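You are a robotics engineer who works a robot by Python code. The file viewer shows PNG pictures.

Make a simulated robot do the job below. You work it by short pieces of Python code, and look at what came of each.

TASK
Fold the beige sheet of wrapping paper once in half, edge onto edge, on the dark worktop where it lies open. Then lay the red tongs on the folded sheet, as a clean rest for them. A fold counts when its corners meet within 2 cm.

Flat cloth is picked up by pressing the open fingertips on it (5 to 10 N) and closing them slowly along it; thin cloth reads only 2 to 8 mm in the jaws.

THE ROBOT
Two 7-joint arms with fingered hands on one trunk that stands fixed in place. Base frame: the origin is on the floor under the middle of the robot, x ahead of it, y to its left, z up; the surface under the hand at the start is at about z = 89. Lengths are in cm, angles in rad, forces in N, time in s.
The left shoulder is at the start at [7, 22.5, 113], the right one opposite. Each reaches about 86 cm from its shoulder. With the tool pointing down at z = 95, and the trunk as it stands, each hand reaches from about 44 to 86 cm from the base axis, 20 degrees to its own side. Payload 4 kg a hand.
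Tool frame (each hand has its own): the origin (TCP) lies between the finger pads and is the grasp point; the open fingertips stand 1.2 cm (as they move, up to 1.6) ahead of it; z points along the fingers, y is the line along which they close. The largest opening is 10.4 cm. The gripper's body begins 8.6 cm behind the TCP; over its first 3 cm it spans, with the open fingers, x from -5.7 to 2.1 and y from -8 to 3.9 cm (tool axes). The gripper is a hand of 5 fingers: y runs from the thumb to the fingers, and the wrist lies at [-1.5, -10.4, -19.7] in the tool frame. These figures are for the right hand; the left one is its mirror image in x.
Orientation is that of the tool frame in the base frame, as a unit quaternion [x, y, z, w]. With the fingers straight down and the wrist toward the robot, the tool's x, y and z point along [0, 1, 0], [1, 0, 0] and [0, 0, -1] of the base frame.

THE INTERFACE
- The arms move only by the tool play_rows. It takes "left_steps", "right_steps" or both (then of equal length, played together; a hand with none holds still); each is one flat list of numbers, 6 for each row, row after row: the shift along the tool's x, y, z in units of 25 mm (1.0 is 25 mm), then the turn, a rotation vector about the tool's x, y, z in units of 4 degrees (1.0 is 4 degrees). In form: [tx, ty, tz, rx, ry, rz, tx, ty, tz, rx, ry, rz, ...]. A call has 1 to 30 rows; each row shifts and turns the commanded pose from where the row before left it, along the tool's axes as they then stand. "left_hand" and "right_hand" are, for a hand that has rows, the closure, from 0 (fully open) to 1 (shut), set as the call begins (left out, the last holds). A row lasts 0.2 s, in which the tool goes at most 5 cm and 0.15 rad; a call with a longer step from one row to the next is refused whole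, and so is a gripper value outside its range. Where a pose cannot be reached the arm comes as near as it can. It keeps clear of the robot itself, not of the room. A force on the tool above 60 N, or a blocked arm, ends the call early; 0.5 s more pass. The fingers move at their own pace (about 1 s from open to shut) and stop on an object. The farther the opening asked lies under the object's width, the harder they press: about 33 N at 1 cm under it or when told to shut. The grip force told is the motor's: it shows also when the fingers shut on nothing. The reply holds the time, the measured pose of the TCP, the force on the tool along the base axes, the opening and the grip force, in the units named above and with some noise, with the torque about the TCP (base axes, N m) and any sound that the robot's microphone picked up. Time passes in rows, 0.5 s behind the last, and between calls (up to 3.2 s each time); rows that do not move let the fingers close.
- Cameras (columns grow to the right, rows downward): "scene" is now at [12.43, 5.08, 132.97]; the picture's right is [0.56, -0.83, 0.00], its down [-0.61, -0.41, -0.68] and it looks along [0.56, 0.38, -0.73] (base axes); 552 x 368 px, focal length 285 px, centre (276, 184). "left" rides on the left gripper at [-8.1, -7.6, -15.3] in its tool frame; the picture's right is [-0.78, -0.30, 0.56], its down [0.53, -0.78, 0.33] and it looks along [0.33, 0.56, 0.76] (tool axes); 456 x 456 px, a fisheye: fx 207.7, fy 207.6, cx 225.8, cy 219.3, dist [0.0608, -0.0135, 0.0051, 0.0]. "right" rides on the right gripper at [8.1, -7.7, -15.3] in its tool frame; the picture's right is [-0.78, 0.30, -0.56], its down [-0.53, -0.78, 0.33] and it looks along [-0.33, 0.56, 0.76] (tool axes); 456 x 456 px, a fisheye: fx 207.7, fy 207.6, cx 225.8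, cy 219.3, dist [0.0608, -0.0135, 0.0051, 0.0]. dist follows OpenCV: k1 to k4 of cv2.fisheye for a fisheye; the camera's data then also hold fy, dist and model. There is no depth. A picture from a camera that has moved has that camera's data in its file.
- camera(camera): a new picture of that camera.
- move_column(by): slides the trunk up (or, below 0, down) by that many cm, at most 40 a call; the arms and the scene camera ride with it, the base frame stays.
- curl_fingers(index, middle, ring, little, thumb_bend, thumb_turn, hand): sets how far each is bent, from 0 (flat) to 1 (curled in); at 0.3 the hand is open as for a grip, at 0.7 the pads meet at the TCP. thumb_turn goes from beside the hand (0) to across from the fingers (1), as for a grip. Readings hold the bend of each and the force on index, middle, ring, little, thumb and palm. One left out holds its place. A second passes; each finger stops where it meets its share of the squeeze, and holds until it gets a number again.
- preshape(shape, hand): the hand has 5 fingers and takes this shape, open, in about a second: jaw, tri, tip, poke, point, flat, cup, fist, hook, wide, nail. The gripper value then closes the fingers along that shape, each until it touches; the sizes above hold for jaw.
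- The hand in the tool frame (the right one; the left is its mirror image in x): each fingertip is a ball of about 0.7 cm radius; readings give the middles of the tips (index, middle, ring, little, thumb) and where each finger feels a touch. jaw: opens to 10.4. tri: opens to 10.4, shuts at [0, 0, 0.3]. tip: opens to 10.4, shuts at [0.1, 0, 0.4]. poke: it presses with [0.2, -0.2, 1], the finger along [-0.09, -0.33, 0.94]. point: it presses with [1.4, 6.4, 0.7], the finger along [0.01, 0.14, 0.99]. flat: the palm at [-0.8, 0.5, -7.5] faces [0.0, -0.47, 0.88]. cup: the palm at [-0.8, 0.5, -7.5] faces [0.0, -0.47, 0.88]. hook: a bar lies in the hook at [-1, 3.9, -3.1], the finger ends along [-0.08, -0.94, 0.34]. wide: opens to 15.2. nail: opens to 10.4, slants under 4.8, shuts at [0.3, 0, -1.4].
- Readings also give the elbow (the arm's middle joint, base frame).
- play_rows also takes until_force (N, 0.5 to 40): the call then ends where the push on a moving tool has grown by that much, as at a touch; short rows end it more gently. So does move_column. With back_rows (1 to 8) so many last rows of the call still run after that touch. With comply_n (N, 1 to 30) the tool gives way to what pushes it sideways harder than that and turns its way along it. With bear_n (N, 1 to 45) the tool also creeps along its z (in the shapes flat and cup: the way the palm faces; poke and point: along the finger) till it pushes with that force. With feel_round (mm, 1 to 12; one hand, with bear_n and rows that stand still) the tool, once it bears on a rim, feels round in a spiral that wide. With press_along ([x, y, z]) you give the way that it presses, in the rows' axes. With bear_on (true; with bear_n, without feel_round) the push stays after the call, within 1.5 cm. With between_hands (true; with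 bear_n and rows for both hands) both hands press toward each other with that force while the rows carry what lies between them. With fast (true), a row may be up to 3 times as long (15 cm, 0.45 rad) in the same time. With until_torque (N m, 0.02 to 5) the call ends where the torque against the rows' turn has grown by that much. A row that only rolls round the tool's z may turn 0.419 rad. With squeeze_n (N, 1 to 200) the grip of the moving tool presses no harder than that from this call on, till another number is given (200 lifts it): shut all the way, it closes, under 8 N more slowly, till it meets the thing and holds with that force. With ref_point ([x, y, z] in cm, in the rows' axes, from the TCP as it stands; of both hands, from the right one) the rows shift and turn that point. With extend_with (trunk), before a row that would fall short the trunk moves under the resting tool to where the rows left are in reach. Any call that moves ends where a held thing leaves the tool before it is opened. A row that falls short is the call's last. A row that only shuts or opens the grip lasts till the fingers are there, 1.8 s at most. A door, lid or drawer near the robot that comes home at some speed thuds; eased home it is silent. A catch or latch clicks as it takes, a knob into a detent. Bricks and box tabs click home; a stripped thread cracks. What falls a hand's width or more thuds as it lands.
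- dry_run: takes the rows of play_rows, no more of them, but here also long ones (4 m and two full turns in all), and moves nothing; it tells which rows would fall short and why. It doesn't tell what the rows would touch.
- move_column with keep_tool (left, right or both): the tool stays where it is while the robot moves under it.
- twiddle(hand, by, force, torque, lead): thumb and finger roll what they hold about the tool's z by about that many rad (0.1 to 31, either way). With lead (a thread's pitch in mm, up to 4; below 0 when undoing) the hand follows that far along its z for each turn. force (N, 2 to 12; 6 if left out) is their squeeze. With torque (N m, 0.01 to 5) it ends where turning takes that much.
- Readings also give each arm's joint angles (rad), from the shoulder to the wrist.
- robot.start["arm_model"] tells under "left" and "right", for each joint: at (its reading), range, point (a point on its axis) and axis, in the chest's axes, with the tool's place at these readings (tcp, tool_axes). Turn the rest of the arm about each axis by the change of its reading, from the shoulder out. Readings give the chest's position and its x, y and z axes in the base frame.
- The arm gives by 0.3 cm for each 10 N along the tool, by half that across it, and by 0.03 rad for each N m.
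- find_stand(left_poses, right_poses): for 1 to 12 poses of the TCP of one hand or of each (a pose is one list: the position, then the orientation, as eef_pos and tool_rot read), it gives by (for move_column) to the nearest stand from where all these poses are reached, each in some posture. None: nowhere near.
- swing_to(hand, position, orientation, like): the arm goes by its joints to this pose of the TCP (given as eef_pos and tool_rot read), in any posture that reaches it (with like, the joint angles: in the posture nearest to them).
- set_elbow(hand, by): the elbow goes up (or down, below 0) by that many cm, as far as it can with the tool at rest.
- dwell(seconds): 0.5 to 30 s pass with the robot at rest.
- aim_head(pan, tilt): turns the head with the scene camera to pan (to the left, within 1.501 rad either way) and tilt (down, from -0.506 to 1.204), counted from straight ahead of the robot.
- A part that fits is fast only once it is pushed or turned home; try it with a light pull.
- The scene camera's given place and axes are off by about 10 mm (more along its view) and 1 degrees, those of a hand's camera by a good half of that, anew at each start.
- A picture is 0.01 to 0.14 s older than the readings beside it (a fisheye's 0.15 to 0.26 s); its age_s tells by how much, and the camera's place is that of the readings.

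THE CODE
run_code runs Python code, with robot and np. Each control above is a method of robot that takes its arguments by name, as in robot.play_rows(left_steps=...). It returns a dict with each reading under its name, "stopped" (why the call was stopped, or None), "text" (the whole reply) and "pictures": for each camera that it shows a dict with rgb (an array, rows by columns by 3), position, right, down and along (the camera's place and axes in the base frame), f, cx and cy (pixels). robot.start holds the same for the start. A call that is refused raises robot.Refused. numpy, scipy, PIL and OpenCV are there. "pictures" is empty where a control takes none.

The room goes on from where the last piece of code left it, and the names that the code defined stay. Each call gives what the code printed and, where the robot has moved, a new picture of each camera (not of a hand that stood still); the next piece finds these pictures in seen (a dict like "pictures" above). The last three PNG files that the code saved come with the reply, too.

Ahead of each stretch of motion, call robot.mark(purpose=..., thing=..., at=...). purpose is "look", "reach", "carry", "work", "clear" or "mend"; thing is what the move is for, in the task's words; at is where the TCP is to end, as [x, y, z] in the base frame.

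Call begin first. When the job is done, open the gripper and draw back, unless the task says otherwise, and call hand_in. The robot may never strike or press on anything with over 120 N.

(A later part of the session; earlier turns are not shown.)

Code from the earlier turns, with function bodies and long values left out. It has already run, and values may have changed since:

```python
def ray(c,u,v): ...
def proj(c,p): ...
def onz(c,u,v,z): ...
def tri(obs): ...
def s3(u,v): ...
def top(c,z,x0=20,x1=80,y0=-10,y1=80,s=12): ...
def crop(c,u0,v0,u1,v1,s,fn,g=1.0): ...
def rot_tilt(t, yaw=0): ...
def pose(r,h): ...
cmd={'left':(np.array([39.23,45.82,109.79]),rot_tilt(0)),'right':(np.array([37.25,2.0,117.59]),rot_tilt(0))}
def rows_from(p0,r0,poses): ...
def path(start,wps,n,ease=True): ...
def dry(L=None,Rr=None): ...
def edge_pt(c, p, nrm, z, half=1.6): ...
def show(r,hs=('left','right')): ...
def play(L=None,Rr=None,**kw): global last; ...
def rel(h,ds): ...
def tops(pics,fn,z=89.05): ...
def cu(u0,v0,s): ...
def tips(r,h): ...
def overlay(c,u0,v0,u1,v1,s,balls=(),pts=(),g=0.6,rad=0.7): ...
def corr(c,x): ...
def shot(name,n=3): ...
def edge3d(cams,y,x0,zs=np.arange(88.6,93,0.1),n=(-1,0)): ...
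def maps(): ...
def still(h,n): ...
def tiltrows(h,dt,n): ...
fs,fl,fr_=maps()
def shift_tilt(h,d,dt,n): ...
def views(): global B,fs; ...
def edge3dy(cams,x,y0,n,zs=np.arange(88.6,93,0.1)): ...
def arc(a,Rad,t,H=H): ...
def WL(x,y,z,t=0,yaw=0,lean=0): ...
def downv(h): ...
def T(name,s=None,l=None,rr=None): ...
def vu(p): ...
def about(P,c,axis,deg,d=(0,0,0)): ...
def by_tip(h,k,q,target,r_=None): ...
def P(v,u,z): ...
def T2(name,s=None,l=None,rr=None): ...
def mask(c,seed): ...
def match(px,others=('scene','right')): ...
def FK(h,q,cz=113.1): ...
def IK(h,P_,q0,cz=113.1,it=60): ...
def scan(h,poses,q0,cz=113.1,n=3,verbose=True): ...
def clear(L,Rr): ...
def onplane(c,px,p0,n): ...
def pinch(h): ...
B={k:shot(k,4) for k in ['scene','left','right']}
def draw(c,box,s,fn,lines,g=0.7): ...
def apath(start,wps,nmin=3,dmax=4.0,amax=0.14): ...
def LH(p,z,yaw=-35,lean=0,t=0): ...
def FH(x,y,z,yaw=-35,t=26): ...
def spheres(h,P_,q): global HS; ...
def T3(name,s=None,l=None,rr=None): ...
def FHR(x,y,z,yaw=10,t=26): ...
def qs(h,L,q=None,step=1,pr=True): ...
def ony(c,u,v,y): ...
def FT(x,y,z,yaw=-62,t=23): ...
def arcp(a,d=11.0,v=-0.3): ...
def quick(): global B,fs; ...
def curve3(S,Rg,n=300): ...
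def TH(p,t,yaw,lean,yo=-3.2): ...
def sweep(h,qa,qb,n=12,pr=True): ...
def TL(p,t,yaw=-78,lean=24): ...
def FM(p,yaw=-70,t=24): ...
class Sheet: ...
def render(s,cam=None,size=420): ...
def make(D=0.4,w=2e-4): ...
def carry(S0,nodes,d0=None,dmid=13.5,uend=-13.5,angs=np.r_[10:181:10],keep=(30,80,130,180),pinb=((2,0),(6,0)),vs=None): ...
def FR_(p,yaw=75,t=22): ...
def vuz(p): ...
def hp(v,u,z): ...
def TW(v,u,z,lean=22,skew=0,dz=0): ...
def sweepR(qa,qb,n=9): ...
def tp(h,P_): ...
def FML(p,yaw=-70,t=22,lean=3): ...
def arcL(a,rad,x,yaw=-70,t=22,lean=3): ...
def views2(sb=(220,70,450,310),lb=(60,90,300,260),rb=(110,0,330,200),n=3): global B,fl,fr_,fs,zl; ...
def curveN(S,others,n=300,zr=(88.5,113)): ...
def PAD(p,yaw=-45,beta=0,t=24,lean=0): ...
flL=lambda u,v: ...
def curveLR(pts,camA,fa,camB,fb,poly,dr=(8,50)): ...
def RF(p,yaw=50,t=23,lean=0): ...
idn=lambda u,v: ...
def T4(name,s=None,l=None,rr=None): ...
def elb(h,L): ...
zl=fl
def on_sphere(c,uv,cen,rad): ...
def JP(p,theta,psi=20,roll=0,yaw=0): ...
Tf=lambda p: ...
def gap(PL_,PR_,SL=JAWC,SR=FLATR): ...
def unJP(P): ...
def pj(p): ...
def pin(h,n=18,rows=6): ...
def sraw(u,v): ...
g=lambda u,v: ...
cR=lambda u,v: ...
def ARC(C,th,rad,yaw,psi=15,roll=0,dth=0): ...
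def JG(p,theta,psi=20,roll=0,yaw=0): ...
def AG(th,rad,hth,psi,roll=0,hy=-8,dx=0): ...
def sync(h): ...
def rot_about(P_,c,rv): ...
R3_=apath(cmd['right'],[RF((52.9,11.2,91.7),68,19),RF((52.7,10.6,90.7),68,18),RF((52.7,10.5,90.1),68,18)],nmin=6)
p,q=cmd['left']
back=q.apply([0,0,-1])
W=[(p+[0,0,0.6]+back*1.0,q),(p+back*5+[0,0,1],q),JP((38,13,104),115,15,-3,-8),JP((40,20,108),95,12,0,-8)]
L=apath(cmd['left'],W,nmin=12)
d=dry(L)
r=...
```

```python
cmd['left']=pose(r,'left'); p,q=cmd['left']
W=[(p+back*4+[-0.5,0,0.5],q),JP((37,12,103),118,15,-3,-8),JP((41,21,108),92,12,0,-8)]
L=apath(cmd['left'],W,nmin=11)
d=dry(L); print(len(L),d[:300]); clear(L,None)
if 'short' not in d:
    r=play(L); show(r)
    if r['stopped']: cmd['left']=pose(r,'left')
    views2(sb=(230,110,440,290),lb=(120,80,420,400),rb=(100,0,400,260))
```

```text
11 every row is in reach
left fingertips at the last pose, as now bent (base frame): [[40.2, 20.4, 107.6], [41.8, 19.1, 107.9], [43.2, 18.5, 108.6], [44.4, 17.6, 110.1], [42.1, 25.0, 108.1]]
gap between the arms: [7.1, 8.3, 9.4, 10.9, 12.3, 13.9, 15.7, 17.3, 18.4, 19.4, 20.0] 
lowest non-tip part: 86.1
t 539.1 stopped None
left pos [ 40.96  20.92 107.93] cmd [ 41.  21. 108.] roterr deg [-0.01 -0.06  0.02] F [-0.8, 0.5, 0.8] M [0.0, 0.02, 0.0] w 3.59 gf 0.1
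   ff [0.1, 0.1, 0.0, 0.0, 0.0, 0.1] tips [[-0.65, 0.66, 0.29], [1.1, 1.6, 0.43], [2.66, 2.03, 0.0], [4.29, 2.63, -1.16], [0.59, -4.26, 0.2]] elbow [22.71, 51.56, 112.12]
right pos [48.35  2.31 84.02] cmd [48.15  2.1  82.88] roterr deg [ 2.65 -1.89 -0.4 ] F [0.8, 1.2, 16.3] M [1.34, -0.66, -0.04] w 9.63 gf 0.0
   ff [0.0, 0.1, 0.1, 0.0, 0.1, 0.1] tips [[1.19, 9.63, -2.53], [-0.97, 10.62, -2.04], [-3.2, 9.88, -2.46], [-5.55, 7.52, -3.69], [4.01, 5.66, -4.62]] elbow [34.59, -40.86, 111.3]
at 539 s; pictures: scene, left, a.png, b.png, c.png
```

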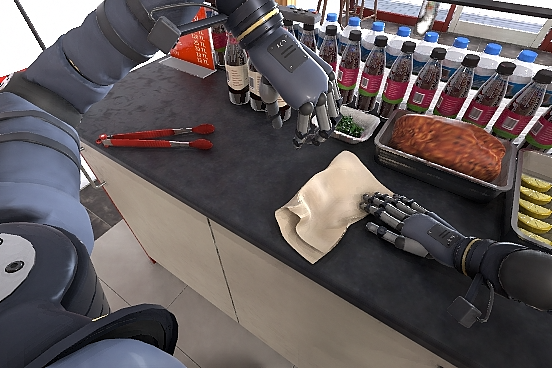

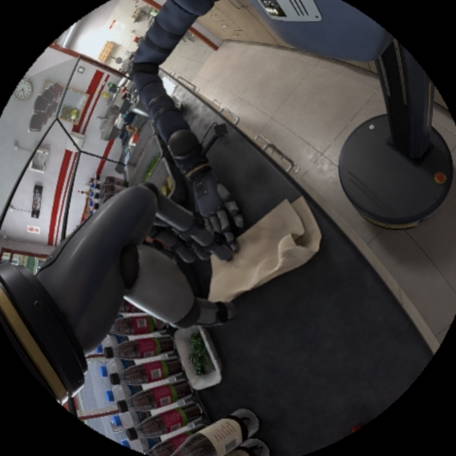

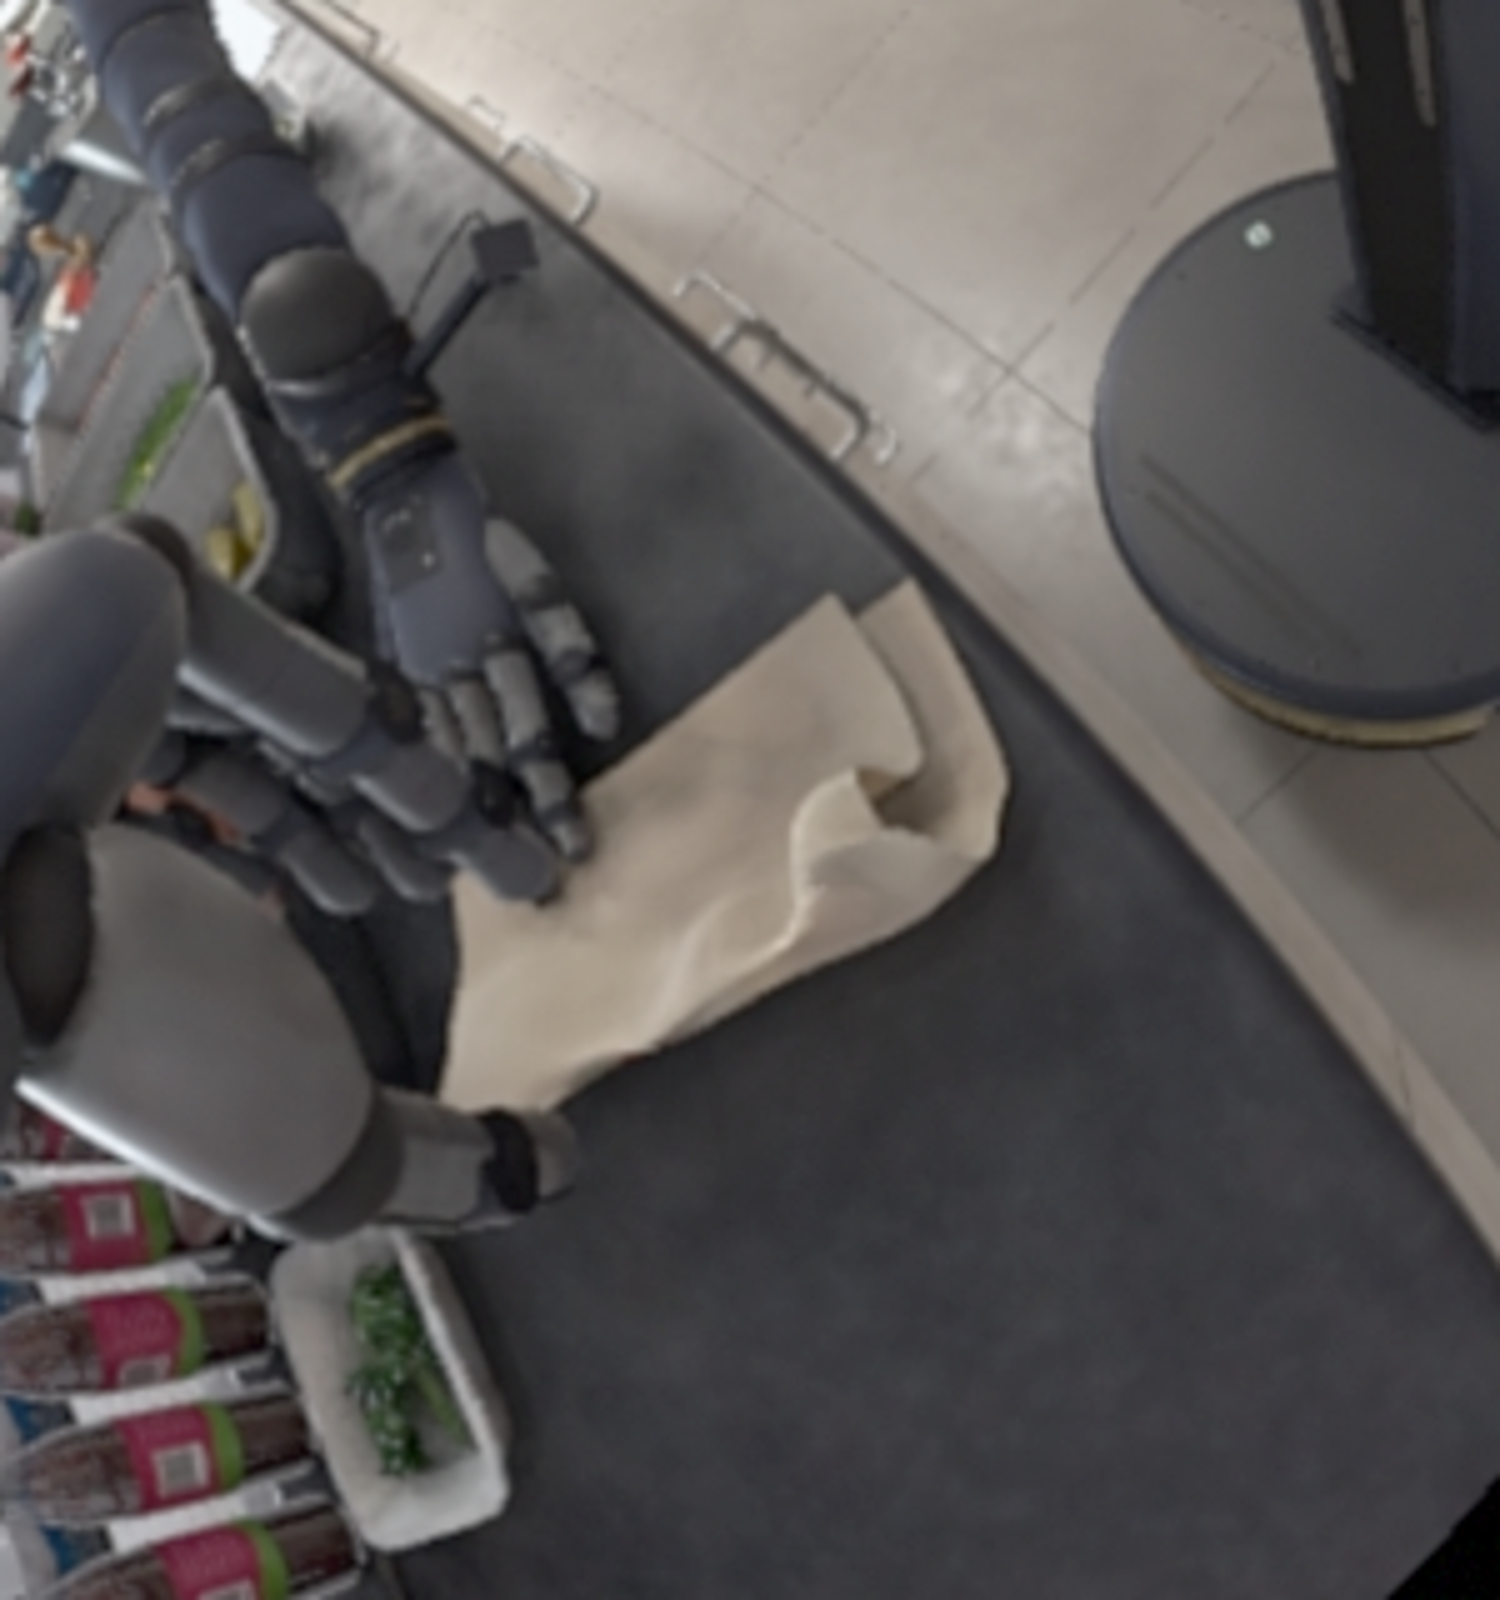

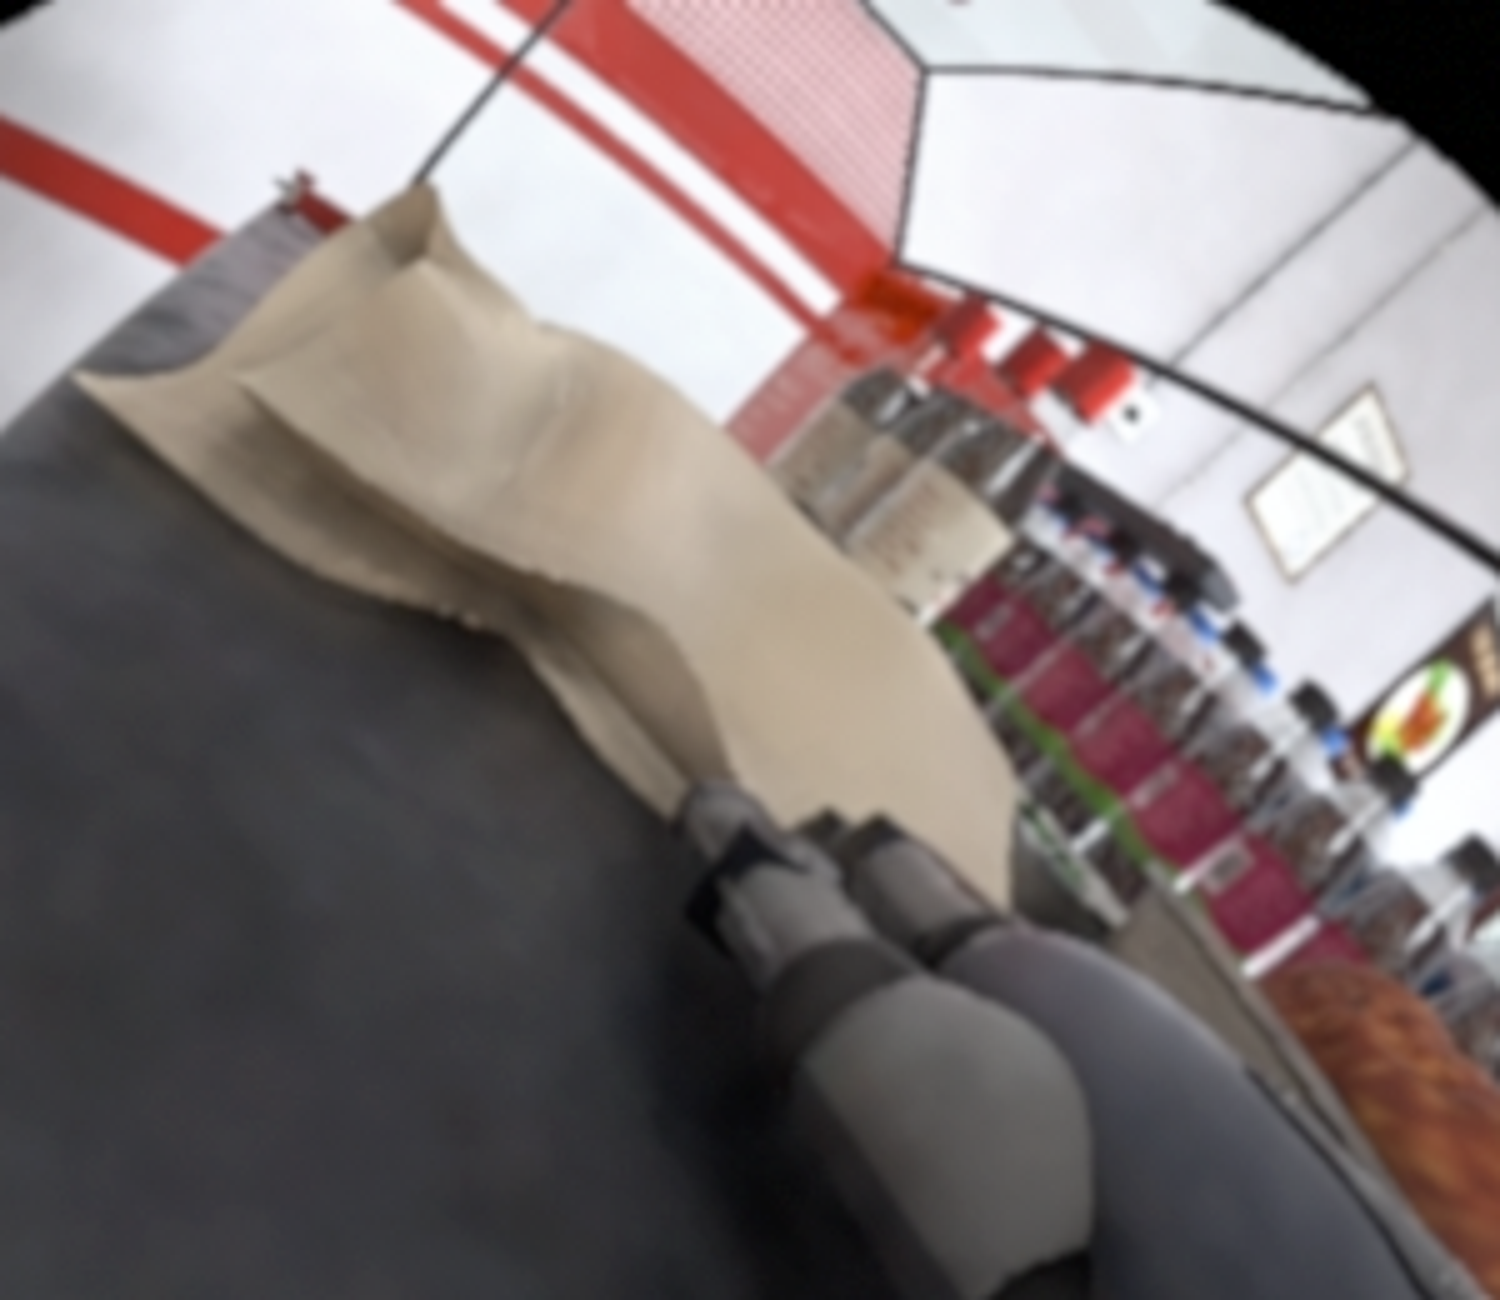

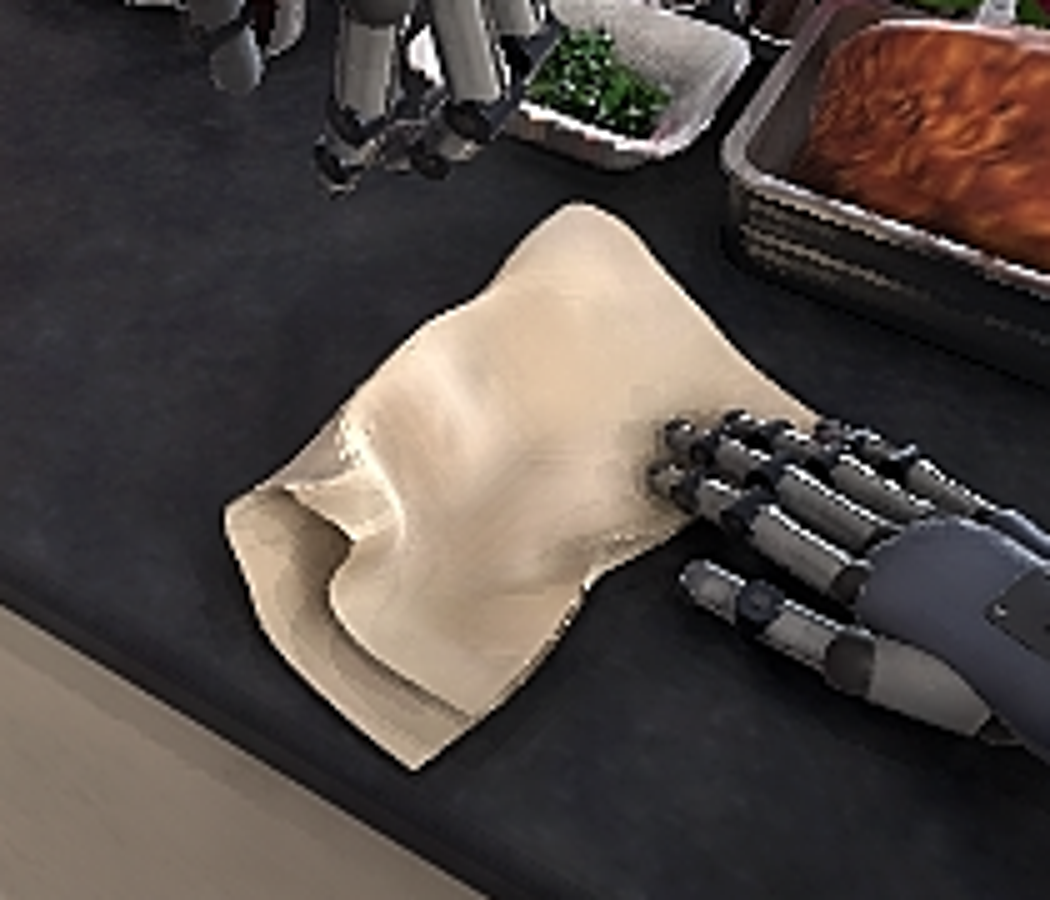

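```python
NR=T3('NR',s=(415,770),l=(912,577),rr=(72,373))
NL=T3('NL',s=(478,722),l=(835,592),rr=(240,373))
print('d',np.round(NL-NR,1))
p=T3('nf',s=(226,512),l=(995,855)); print(pj(p))
p=T3('n_b',s=(268,645),l=(1008,775)); print(pj(p))
p=T3('k1',s=(285,487),l=(885,825),rr=(433,185)); print(pj(p))
p=T3('k2',s=(355,540),l=(857,768),rr=(425,260)); print(pj(p))
p=T3('k3',s=(333,600),l=(920,760)); print(pj(p))
p=T3('k4',s=(350,430),l=(795,935),rr=(550,325)); print(pj(p))
print('fold top'); curveN([(385,365),(430,320),(480,295),(520,240),(570,203),(620,220),(690,300),(750,370),(810,415)],[(B['right'],fr_,[(550,325),(650,365),(760,465),(860,570),(930,640),(1015,790),(1005,900),(990,960)])])
print('open edge'); curveN([(478,722),(530,665),(580,600),(620,565),(680,530)],[(B['right'],fr_,[(240,373),(350,465),(480,545),(600,590),(680,650),(735,790)])])
```

```text
NR [33.9 12.6 89.8] err 0.8
NL [36.1 11.5 91.2] err 4.2
d [ 2.2 -1.1  1.4]
nf [37.  22.3 93.5] err 0.7
[[224, 513], [992, 856], [353, 227]]
n_b [35.9 19.5 88.7] err 0.9
[[271, 643], [1013, 774], [196, 392]]
k1 [38.  20.3 95.4] err 1.9
[[286, 485], [894, 819], [442, 189]]
k2 [38.3 17.8 93.9] err 0.8
[[354, 536], [856, 765], [421, 263]]
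k3 [37.4 17.9 91. ] err 0.1
[[333, 600], [920, 760], [304, 354]]
k4 [42.3 20.4 94.3] err 2.4
[[346, 425], [803, 924], [562, 333]]
fold top
(385, 365) [45.1 20.4 95. ] [0.3]
(430, 320) [48.3 20.2 94.8] [0.3]
(480, 295) [50.8 19.3 94.7] [0.3]
(520, 240) [54.8 19.5 94.5] [0.2]
(570, 203) [59.  19.  93.7] [0.2]
(620, 220) [59.6 16.8 93.3] [0.2]
(690, 300) [58.5 12.8 91.6] [0.1]
(750, 370) [56.8  9.4 90.7] [3.9]
(810, 415) [54.5  6.4 92. ] [14.7]
open edge
(478, 722) [35.8 11.3 91.2] [7.6]
(530, 665) [38.8 10.8 91.2] [0.2]
(580, 600) [41.9 10.5 91.5] [0.2]
(620, 565) [43.9  9.8 91.8] [0.2]
(680, 530) [47.3  8.7 90.9] [6.9]
at 539 s; pictures: none, as the robot has not moved
```

```python
robot.mark(purpose='reach',thing='beige sheet of wrapping paper',at=[55.5,19,91])
r=robot.curl_fingers(hand='left',index=0.3,middle=0.3,ring=0.3,little=0.3,thumb_bend=0.3,thumb_turn=0.0)
TL=np.array([[-0.6,5.9,0.3],[1.1,5.9,0.4],[2.8,6.0,0.0]])
def RK(p,theta=75,yaw=-13,psi=-4):
    q=JP((0,0,0),theta,psi,0,yaw)[1]; return (np.array(p,float)-q.apply(TL[1]),q)
print(r['left_bend'],r['left_fingertips'])
for P_ in [RK((54.8,14.2,90.2)),RK((56.8,22,90.2)),RK((47,14,90.2),75,25),RK((38,24.5,90.2),75,35)]:
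    print(np.round(P_[0]+P_[1].apply(TL),1).tolist())
L=apath(cmd['left'],[RK((52,16,101),80,-12),RK((54.8,14.3,94),75,-13),RK((54.8,14.3,91.0),75,-13)],nmin=8)
L2=apath(L[-1],[RK((56.8,22,90.2))],nmin=10)
print(dry(L+L2)[:200]); clear(L+L2,None); print(elb('left',L+L2))
```

```text
[0.47, 0.4, 0.35, 0.44, 0.34, 0.85] [[-0.46, 3.07, 0.78], [1.02, 4.45, 0.73], [2.76, 5.25, 0.16], [4.07, 4.52, -1.48], [-2.22, -6.08, -0.04]]
[[53.2, 14.6, 90.4], [54.8, 14.2, 90.2], [56.5, 13.8, 90.5]]
[[55.2, 22.4, 90.4], [56.8, 22.0, 90.2], [58.5, 21.6, 90.5]]
[[45.4, 13.3, 90.4], [47.0, 14.0, 90.2], [48.6, 14.7, 90.5]]
[[36.6, 23.6, 90.4], [38.0, 24.5, 90.2], [39.4, 25.5, 90.5]]
every row is in reach
left fingertips at the last pose, as now bent (base frame): [[55.7, 24.5, 89.3], [56.9, 22.7, 89.7], [58.3, 21.8, 90.5], [60.1, 22.6, 91.6], [55.8, 34.2, 87.9]]
gap between the arms: [19.5, 18.8, 17.6, 15.7, 13.8, 11.5, 8.9, 7.3, 6.5, 6.9, 7.6, 8.4, 9.3, 10.3, 11.2, 12.2, 13.0, 13.7, 14.1] 
lowest non-tip part: 86.1
([[24.0, 51.0, 112.0], [29.0, 47.0, 110.0], [32.0, 43.0, 107.0], [31.0, 43.0, 105.0], [31.0, 43.0, 105.0], [32.0, 43.0, 107.0], [32.0, 43.0, 108.0], [32.0, 43.0, 108.0]], array([ 1.33,  0.72, -1.35,  0.82,  2.29, -1.68, -1.68]), np.float64(0.0))
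at 541 s; pictures: scene, left
```

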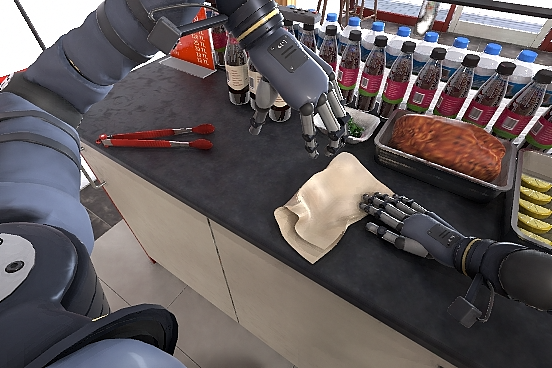

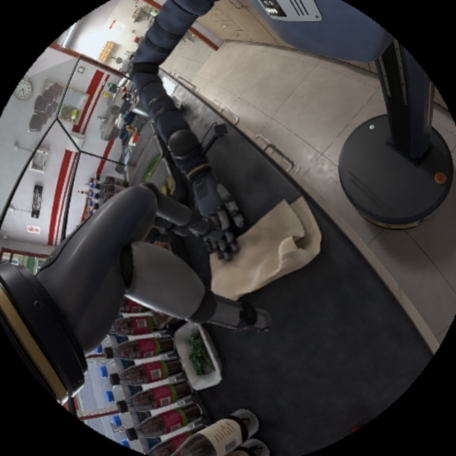

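```python
L=apath(cmd['left'],[RK((54,15,99),78,-13)],nmin=9)
d=dry(L); print(d[:100])
if 'short' not in d:
    r=play(L); show(r); print(r['left_bend']); print(np.round(tips(r,'left'),1))
    views2(sb=(230,110,440,290),lb=(120,80,420,400),rb=(100,0,400,260))
```

```text
every row is in reach
left fingertips at the last pose, as now bent (base frame): [[52.8, 17.6, 98.3
t 543.1 stopped None
left pos [54.19 20.59 98.35] cmd [54.28 20.96 98.24] roterr deg [-0.14 -0.04 -0.2 ] F [-0.2, 0.2, 0.8] M [0.01, 0.01, -0.03] w 11.15 gf 0.1
   ff [0.1, 0.1, 0.0, 0.0, 0.0, 0.0] tips [[-0.56, 5.39, 0.51], [1.17, 5.94, 0.41], [2.66, 5.97, 0.02], [4.32, 5.39, -1.81], [-6.32, -5.8, -1.47]] elbow [31.58, 43.34, 106.96]
right pos [48.24  2.24 83.99] cmd [48.15  2.1  82.88] roterr deg [ 2.53 -1.9  -0.18] F [0.0, -0.1, 16.6] M [1.35, -0.62, -0.01] w 9.63 gf 0.1
   ff [0.0, 0.2, 0.0, 0.0, 0.0, 0.0] tips [[1.22, 9.66, -2.34], [-1.09, 10.64, -1.86], [-3.2, 9.88, -2.46], [-5.55, 7.52, -3.69], [4.01, 5.66, -4.62]] elbow [34.41, -40.62, 111.31]
[0.34, 0.3, 0.3, 0.34, 0.3, 0.58]
[[ 52.4  15.5  99. ]
 [ 53.9  14.6  99.1]
 [ 55.4  14.3  99.4]
 [ 57.4  14.8 101. ]
 [ 49.5  27.9  99. ]]
at 544 s; pictures: scene, right, left, a.png, b.png, c.png
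```

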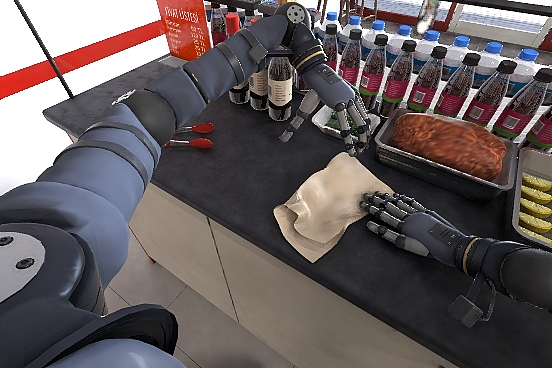

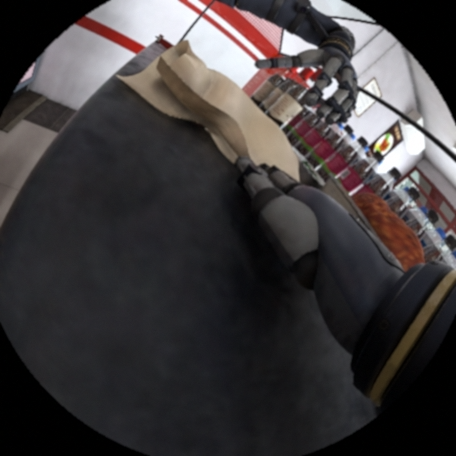

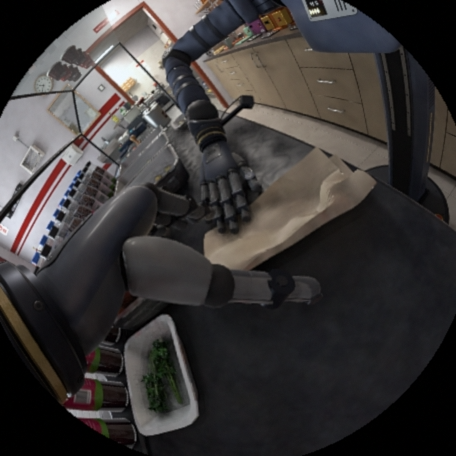

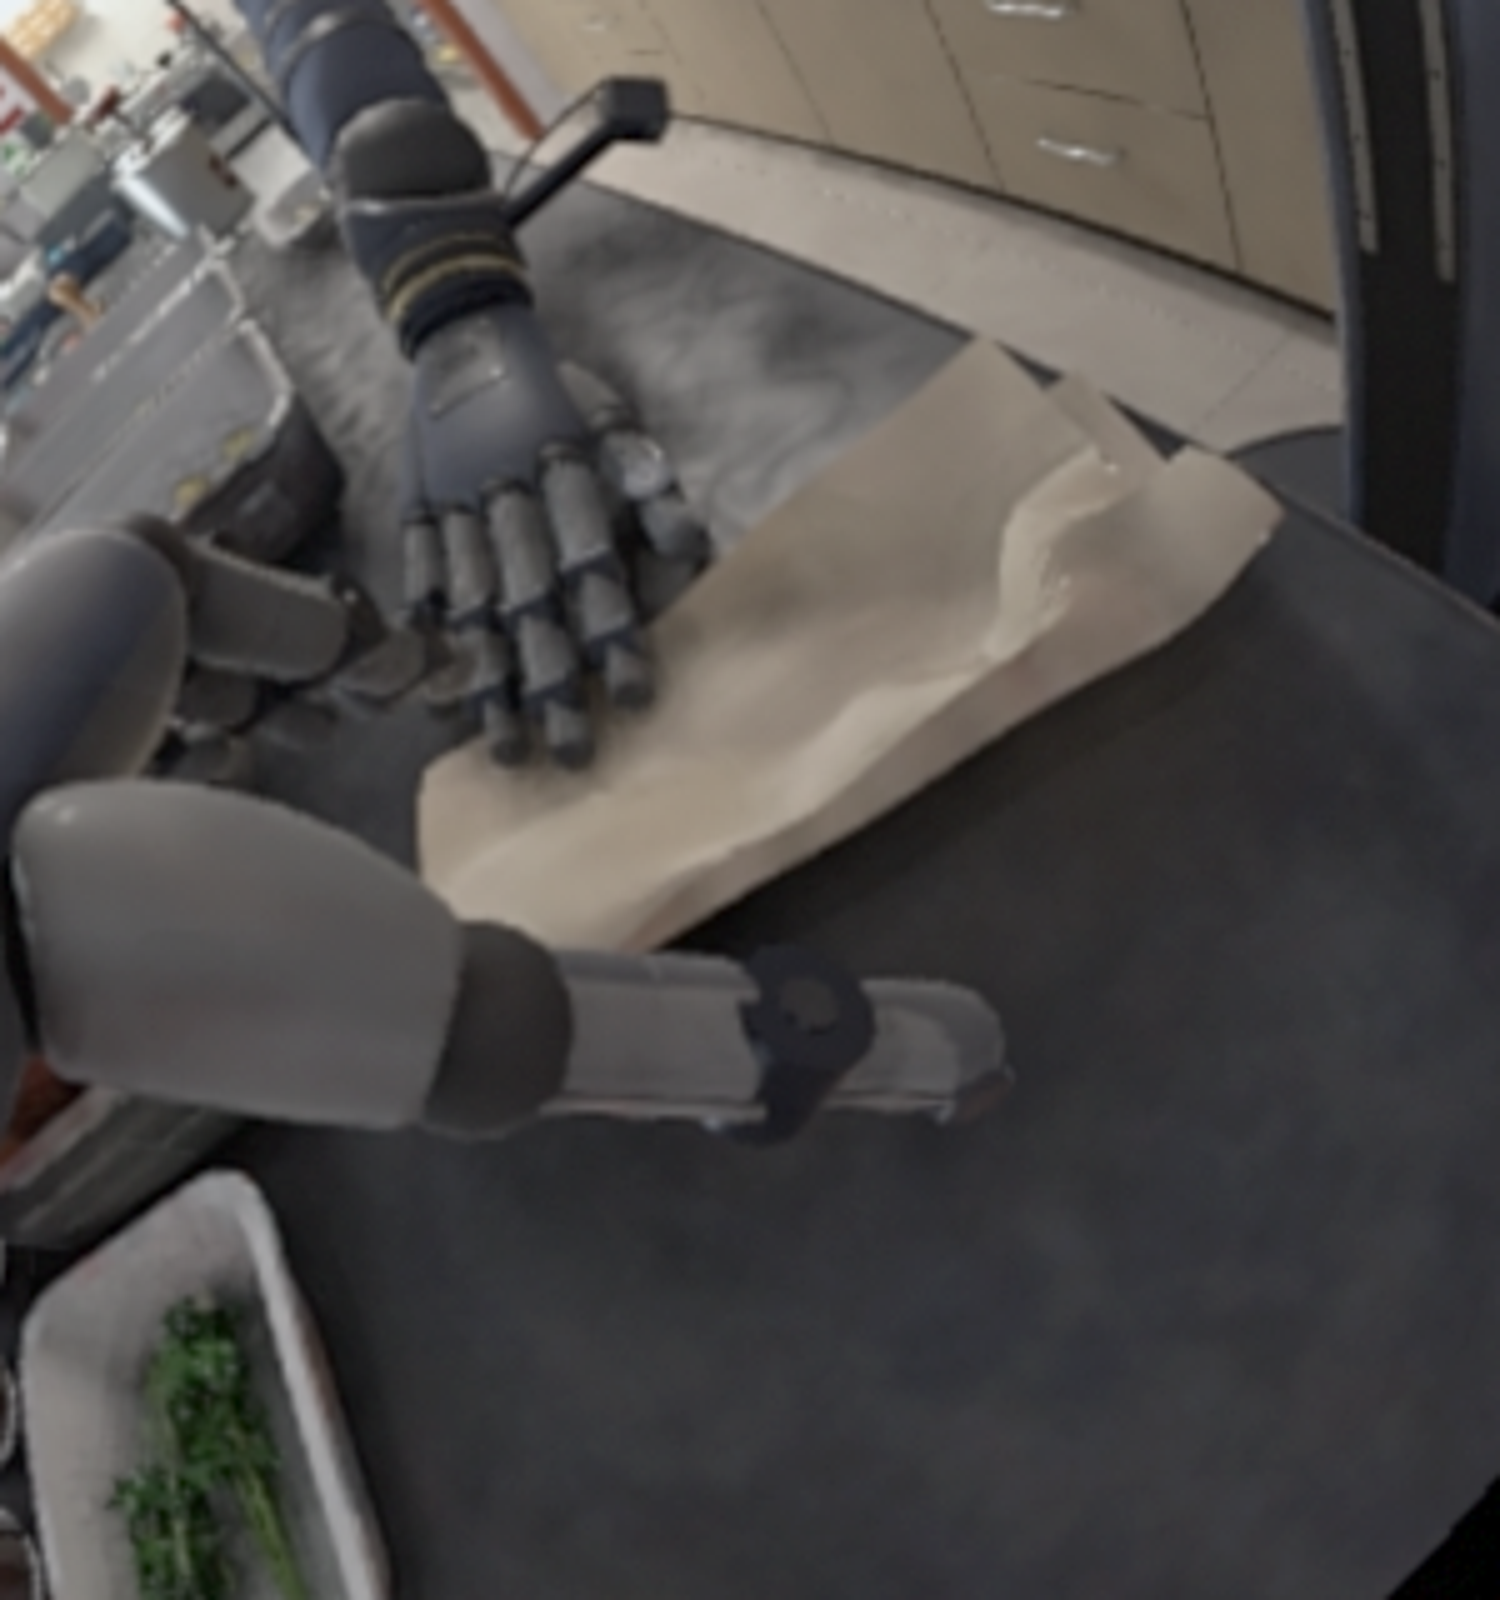

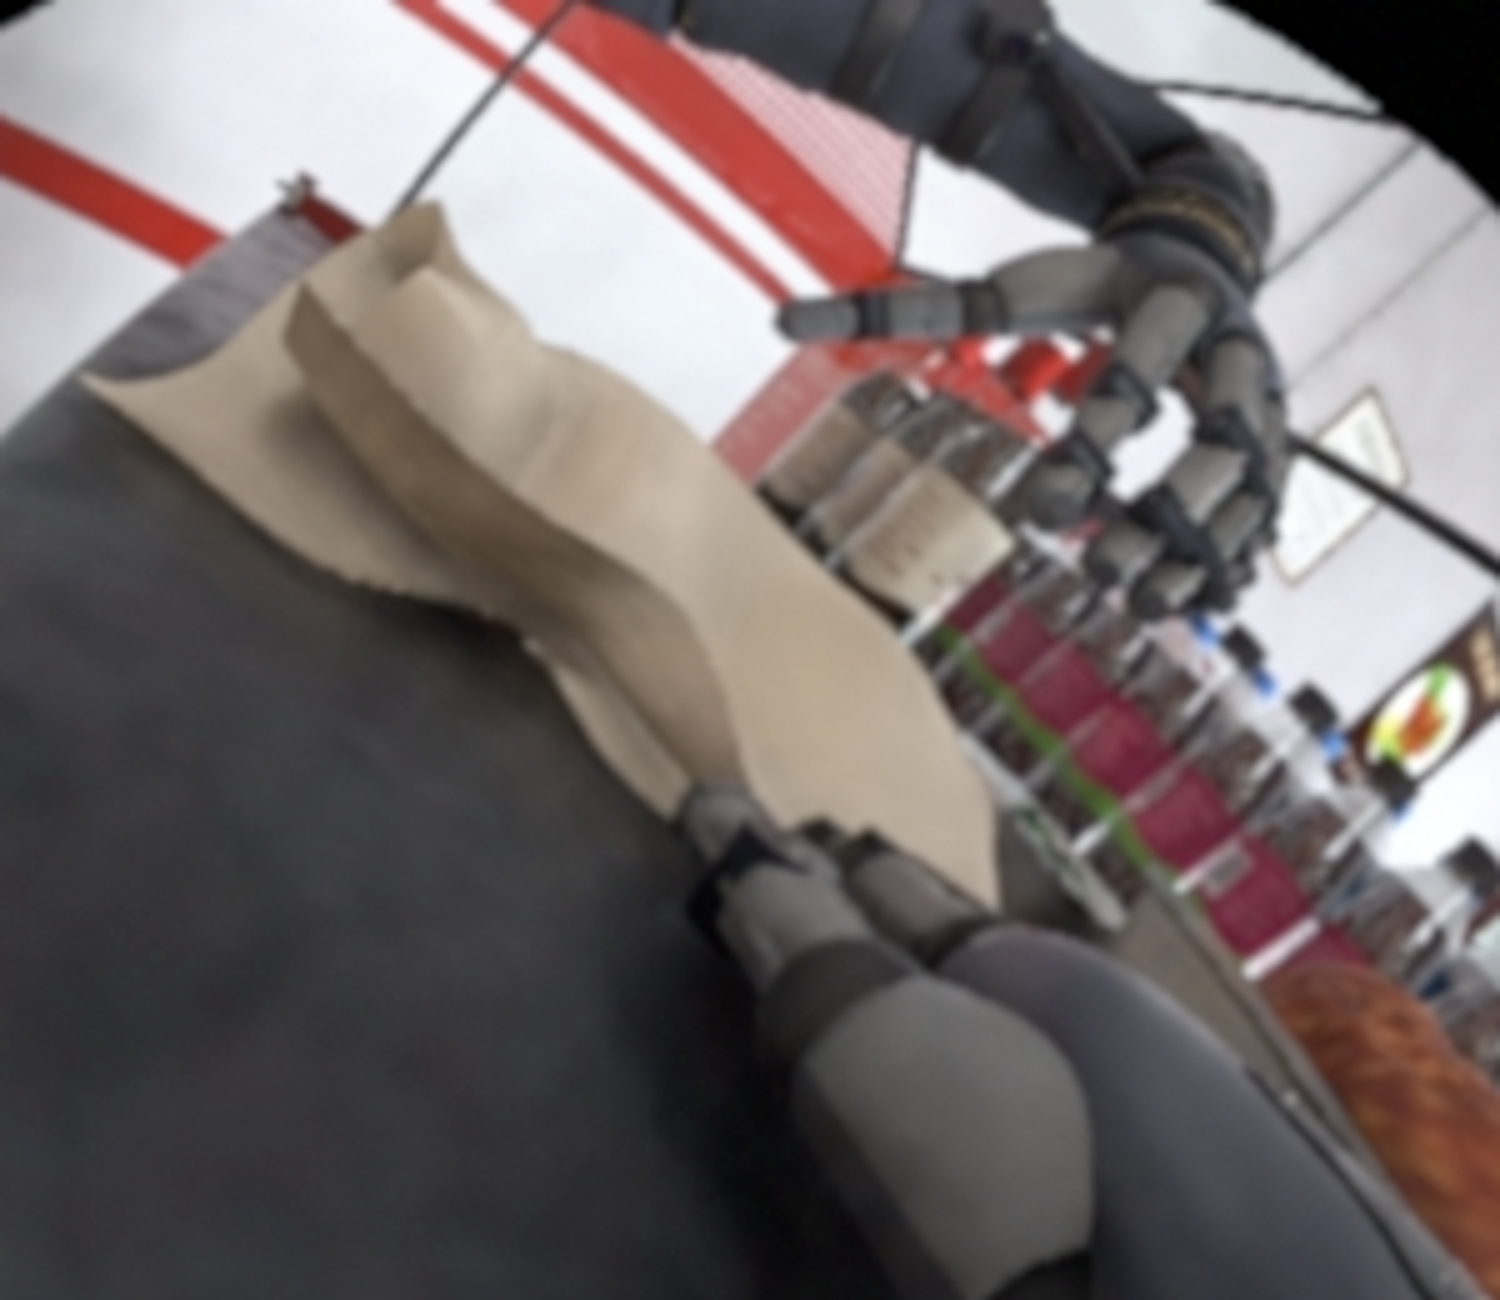

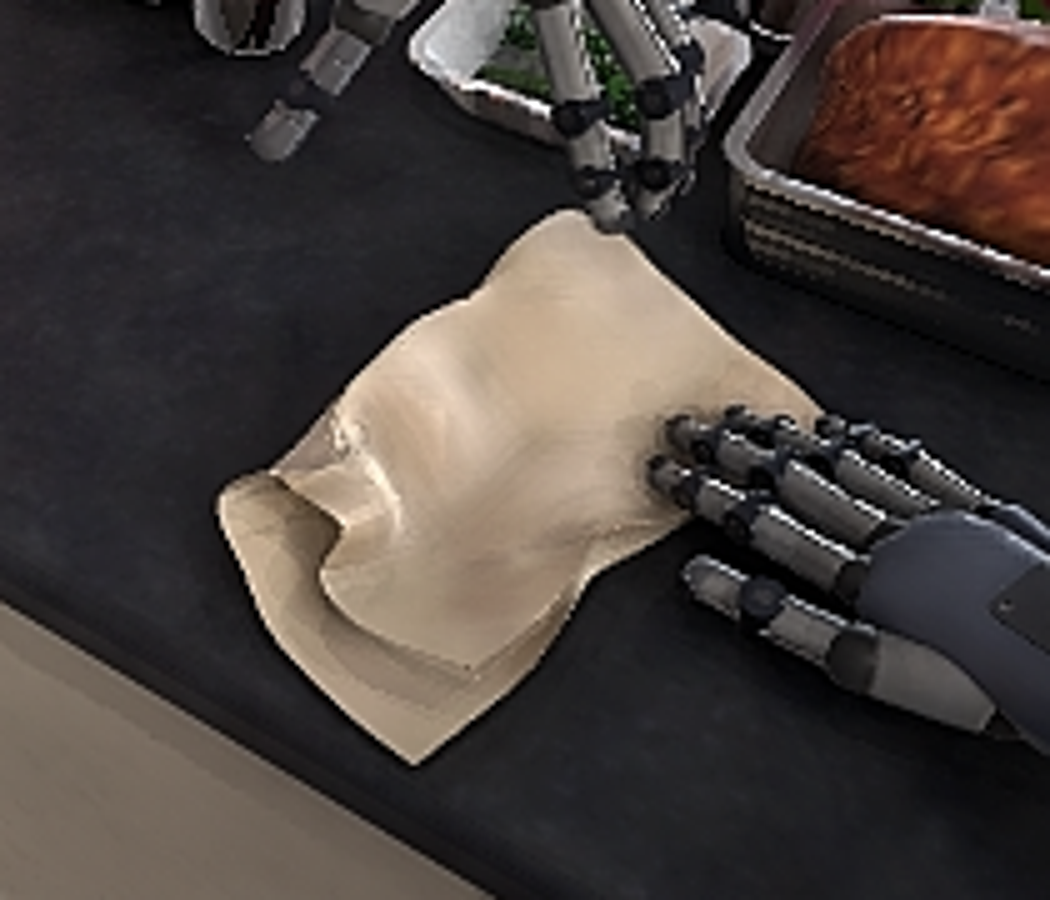

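```python
def down(h): return [float(x) for x in cmd[h][1].inv().apply([0,0,-1])]
S=RK((54.3,13.5,90.4),84,-13,-3); E=RK((56.2,21.3,90.4),84,-13,-3)
L=apath(cmd['left'],[RK((54.3,13.6,94),84,-13,-3),S],nmin=6)
L2=path(S,[E],12)
d=dry(L+L2); print(d[:400])
robot.mark(purpose='work',thing='beige sheet of wrapping paper',at=[float(x) for x in E[0]])
if 'short' not in d:
    r=play(L); show(r,('left',)); print(r['left_bend'],np.round(tips(r,'left'),1))
    if tips(r,'left')[4,2]>90.8:
        r=play([S]*2+L2+[E]*2,None,bear_n=5,press_along=down('left')); show(r); print(np.round(tips(r,'left'),1)); sync('left')
    views2(sb=(230,110,440,290),lb=(120,80,420,400),rb=(100,0,400,260))
```

```text
every row is in reach
left fingertips at the last pose, as now bent (base frame): [[54.5, 21.7, 90.7], [56.1, 21.1, 90.5], [57.7, 20.8, 90.8], [59.5, 21.0, 92.5], [51.3, 34.3, 91.9]]
t 545.2 stopped None
left pos [54.45 19.33 90.23] cmd [54.58 19.51 90.24] roterr deg [-0.21  0.15 -0.07] F [0.1, 0.3, 0.8] M [-0.02, -0.01, -0.01] w 12.66 gf 0.0
   ff [0.1, 0.1, 0.0, 0.0, 0.1, 0.1] tips [[-0.61, 5.8, 0.25], [1.17, 5.94, 0.41], [2.77, 5.94, 0.04], [4.32, 5.39, -1.81], [-9.04, -4.83, -3.93]] elbow [31.47, 42.59, 104.24]
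[0.3, 0.3, 0.3, 0.34, 0.33, 0.35] [[52.5 13.8 90.6]
 [54.2 13.3 90.4]
 [55.8 12.9 90.7]
 [57.6 13.3 92.4]
 [47.1 26.5 94.1]]
t 549.1 stopped None
left pos [56.33 26.98 89.22] cmd [56.48 27.31 90.24] roterr deg [-0.94 -0.01 -0.39] F [-1.2, -4.1, 5.3] M [-0.35, 0.01, -0.08] w 14.35 gf 0.1
   ff [0.1, 0.1, 0.0, 0.1, 0.0, 0.0] tips [[-0.64, 6.09, 0.18], [1.08, 6.31, 0.34], [2.66, 6.29, -0.11], [4.31, 5.76, -1.86], [-10.79, -2.81, -8.0]] elbow [31.24, 43.32, 105.13]
right pos [48.34  2.54 84.03] cmd [48.15  2.1  82.88] roterr deg [ 2.18 -1.85 -0.05] F [2.6, 6.2, 17.2] M [1.05, -0.56, 0.05] w 0.01 gf 0.0
   ff [0.0, 0.2, 0.0, 0.0, 0.1, 0.1] tips [[1.18, 9.73, -2.33], [-1.17, 10.54, -1.98], [-3.32, 9.75, -2.53], [-5.55, 7.52, -3.69], [4.01, 5.66, -4.62]] elbow [34.6, -40.67, 111.46]
[[54.3 21.2 89.8]
 [55.9 20.6 89.6]
 [57.5 20.3 90. ]
 [59.3 20.6 91.6]
 [47.1 33.1 97.3]]
left internal cmd [56.3  27.09 89.12] resid 0.11 measured [56.33 26.98 89.22]
at 549 s; pictures: scene, left, a.png, b.png, c.png
```

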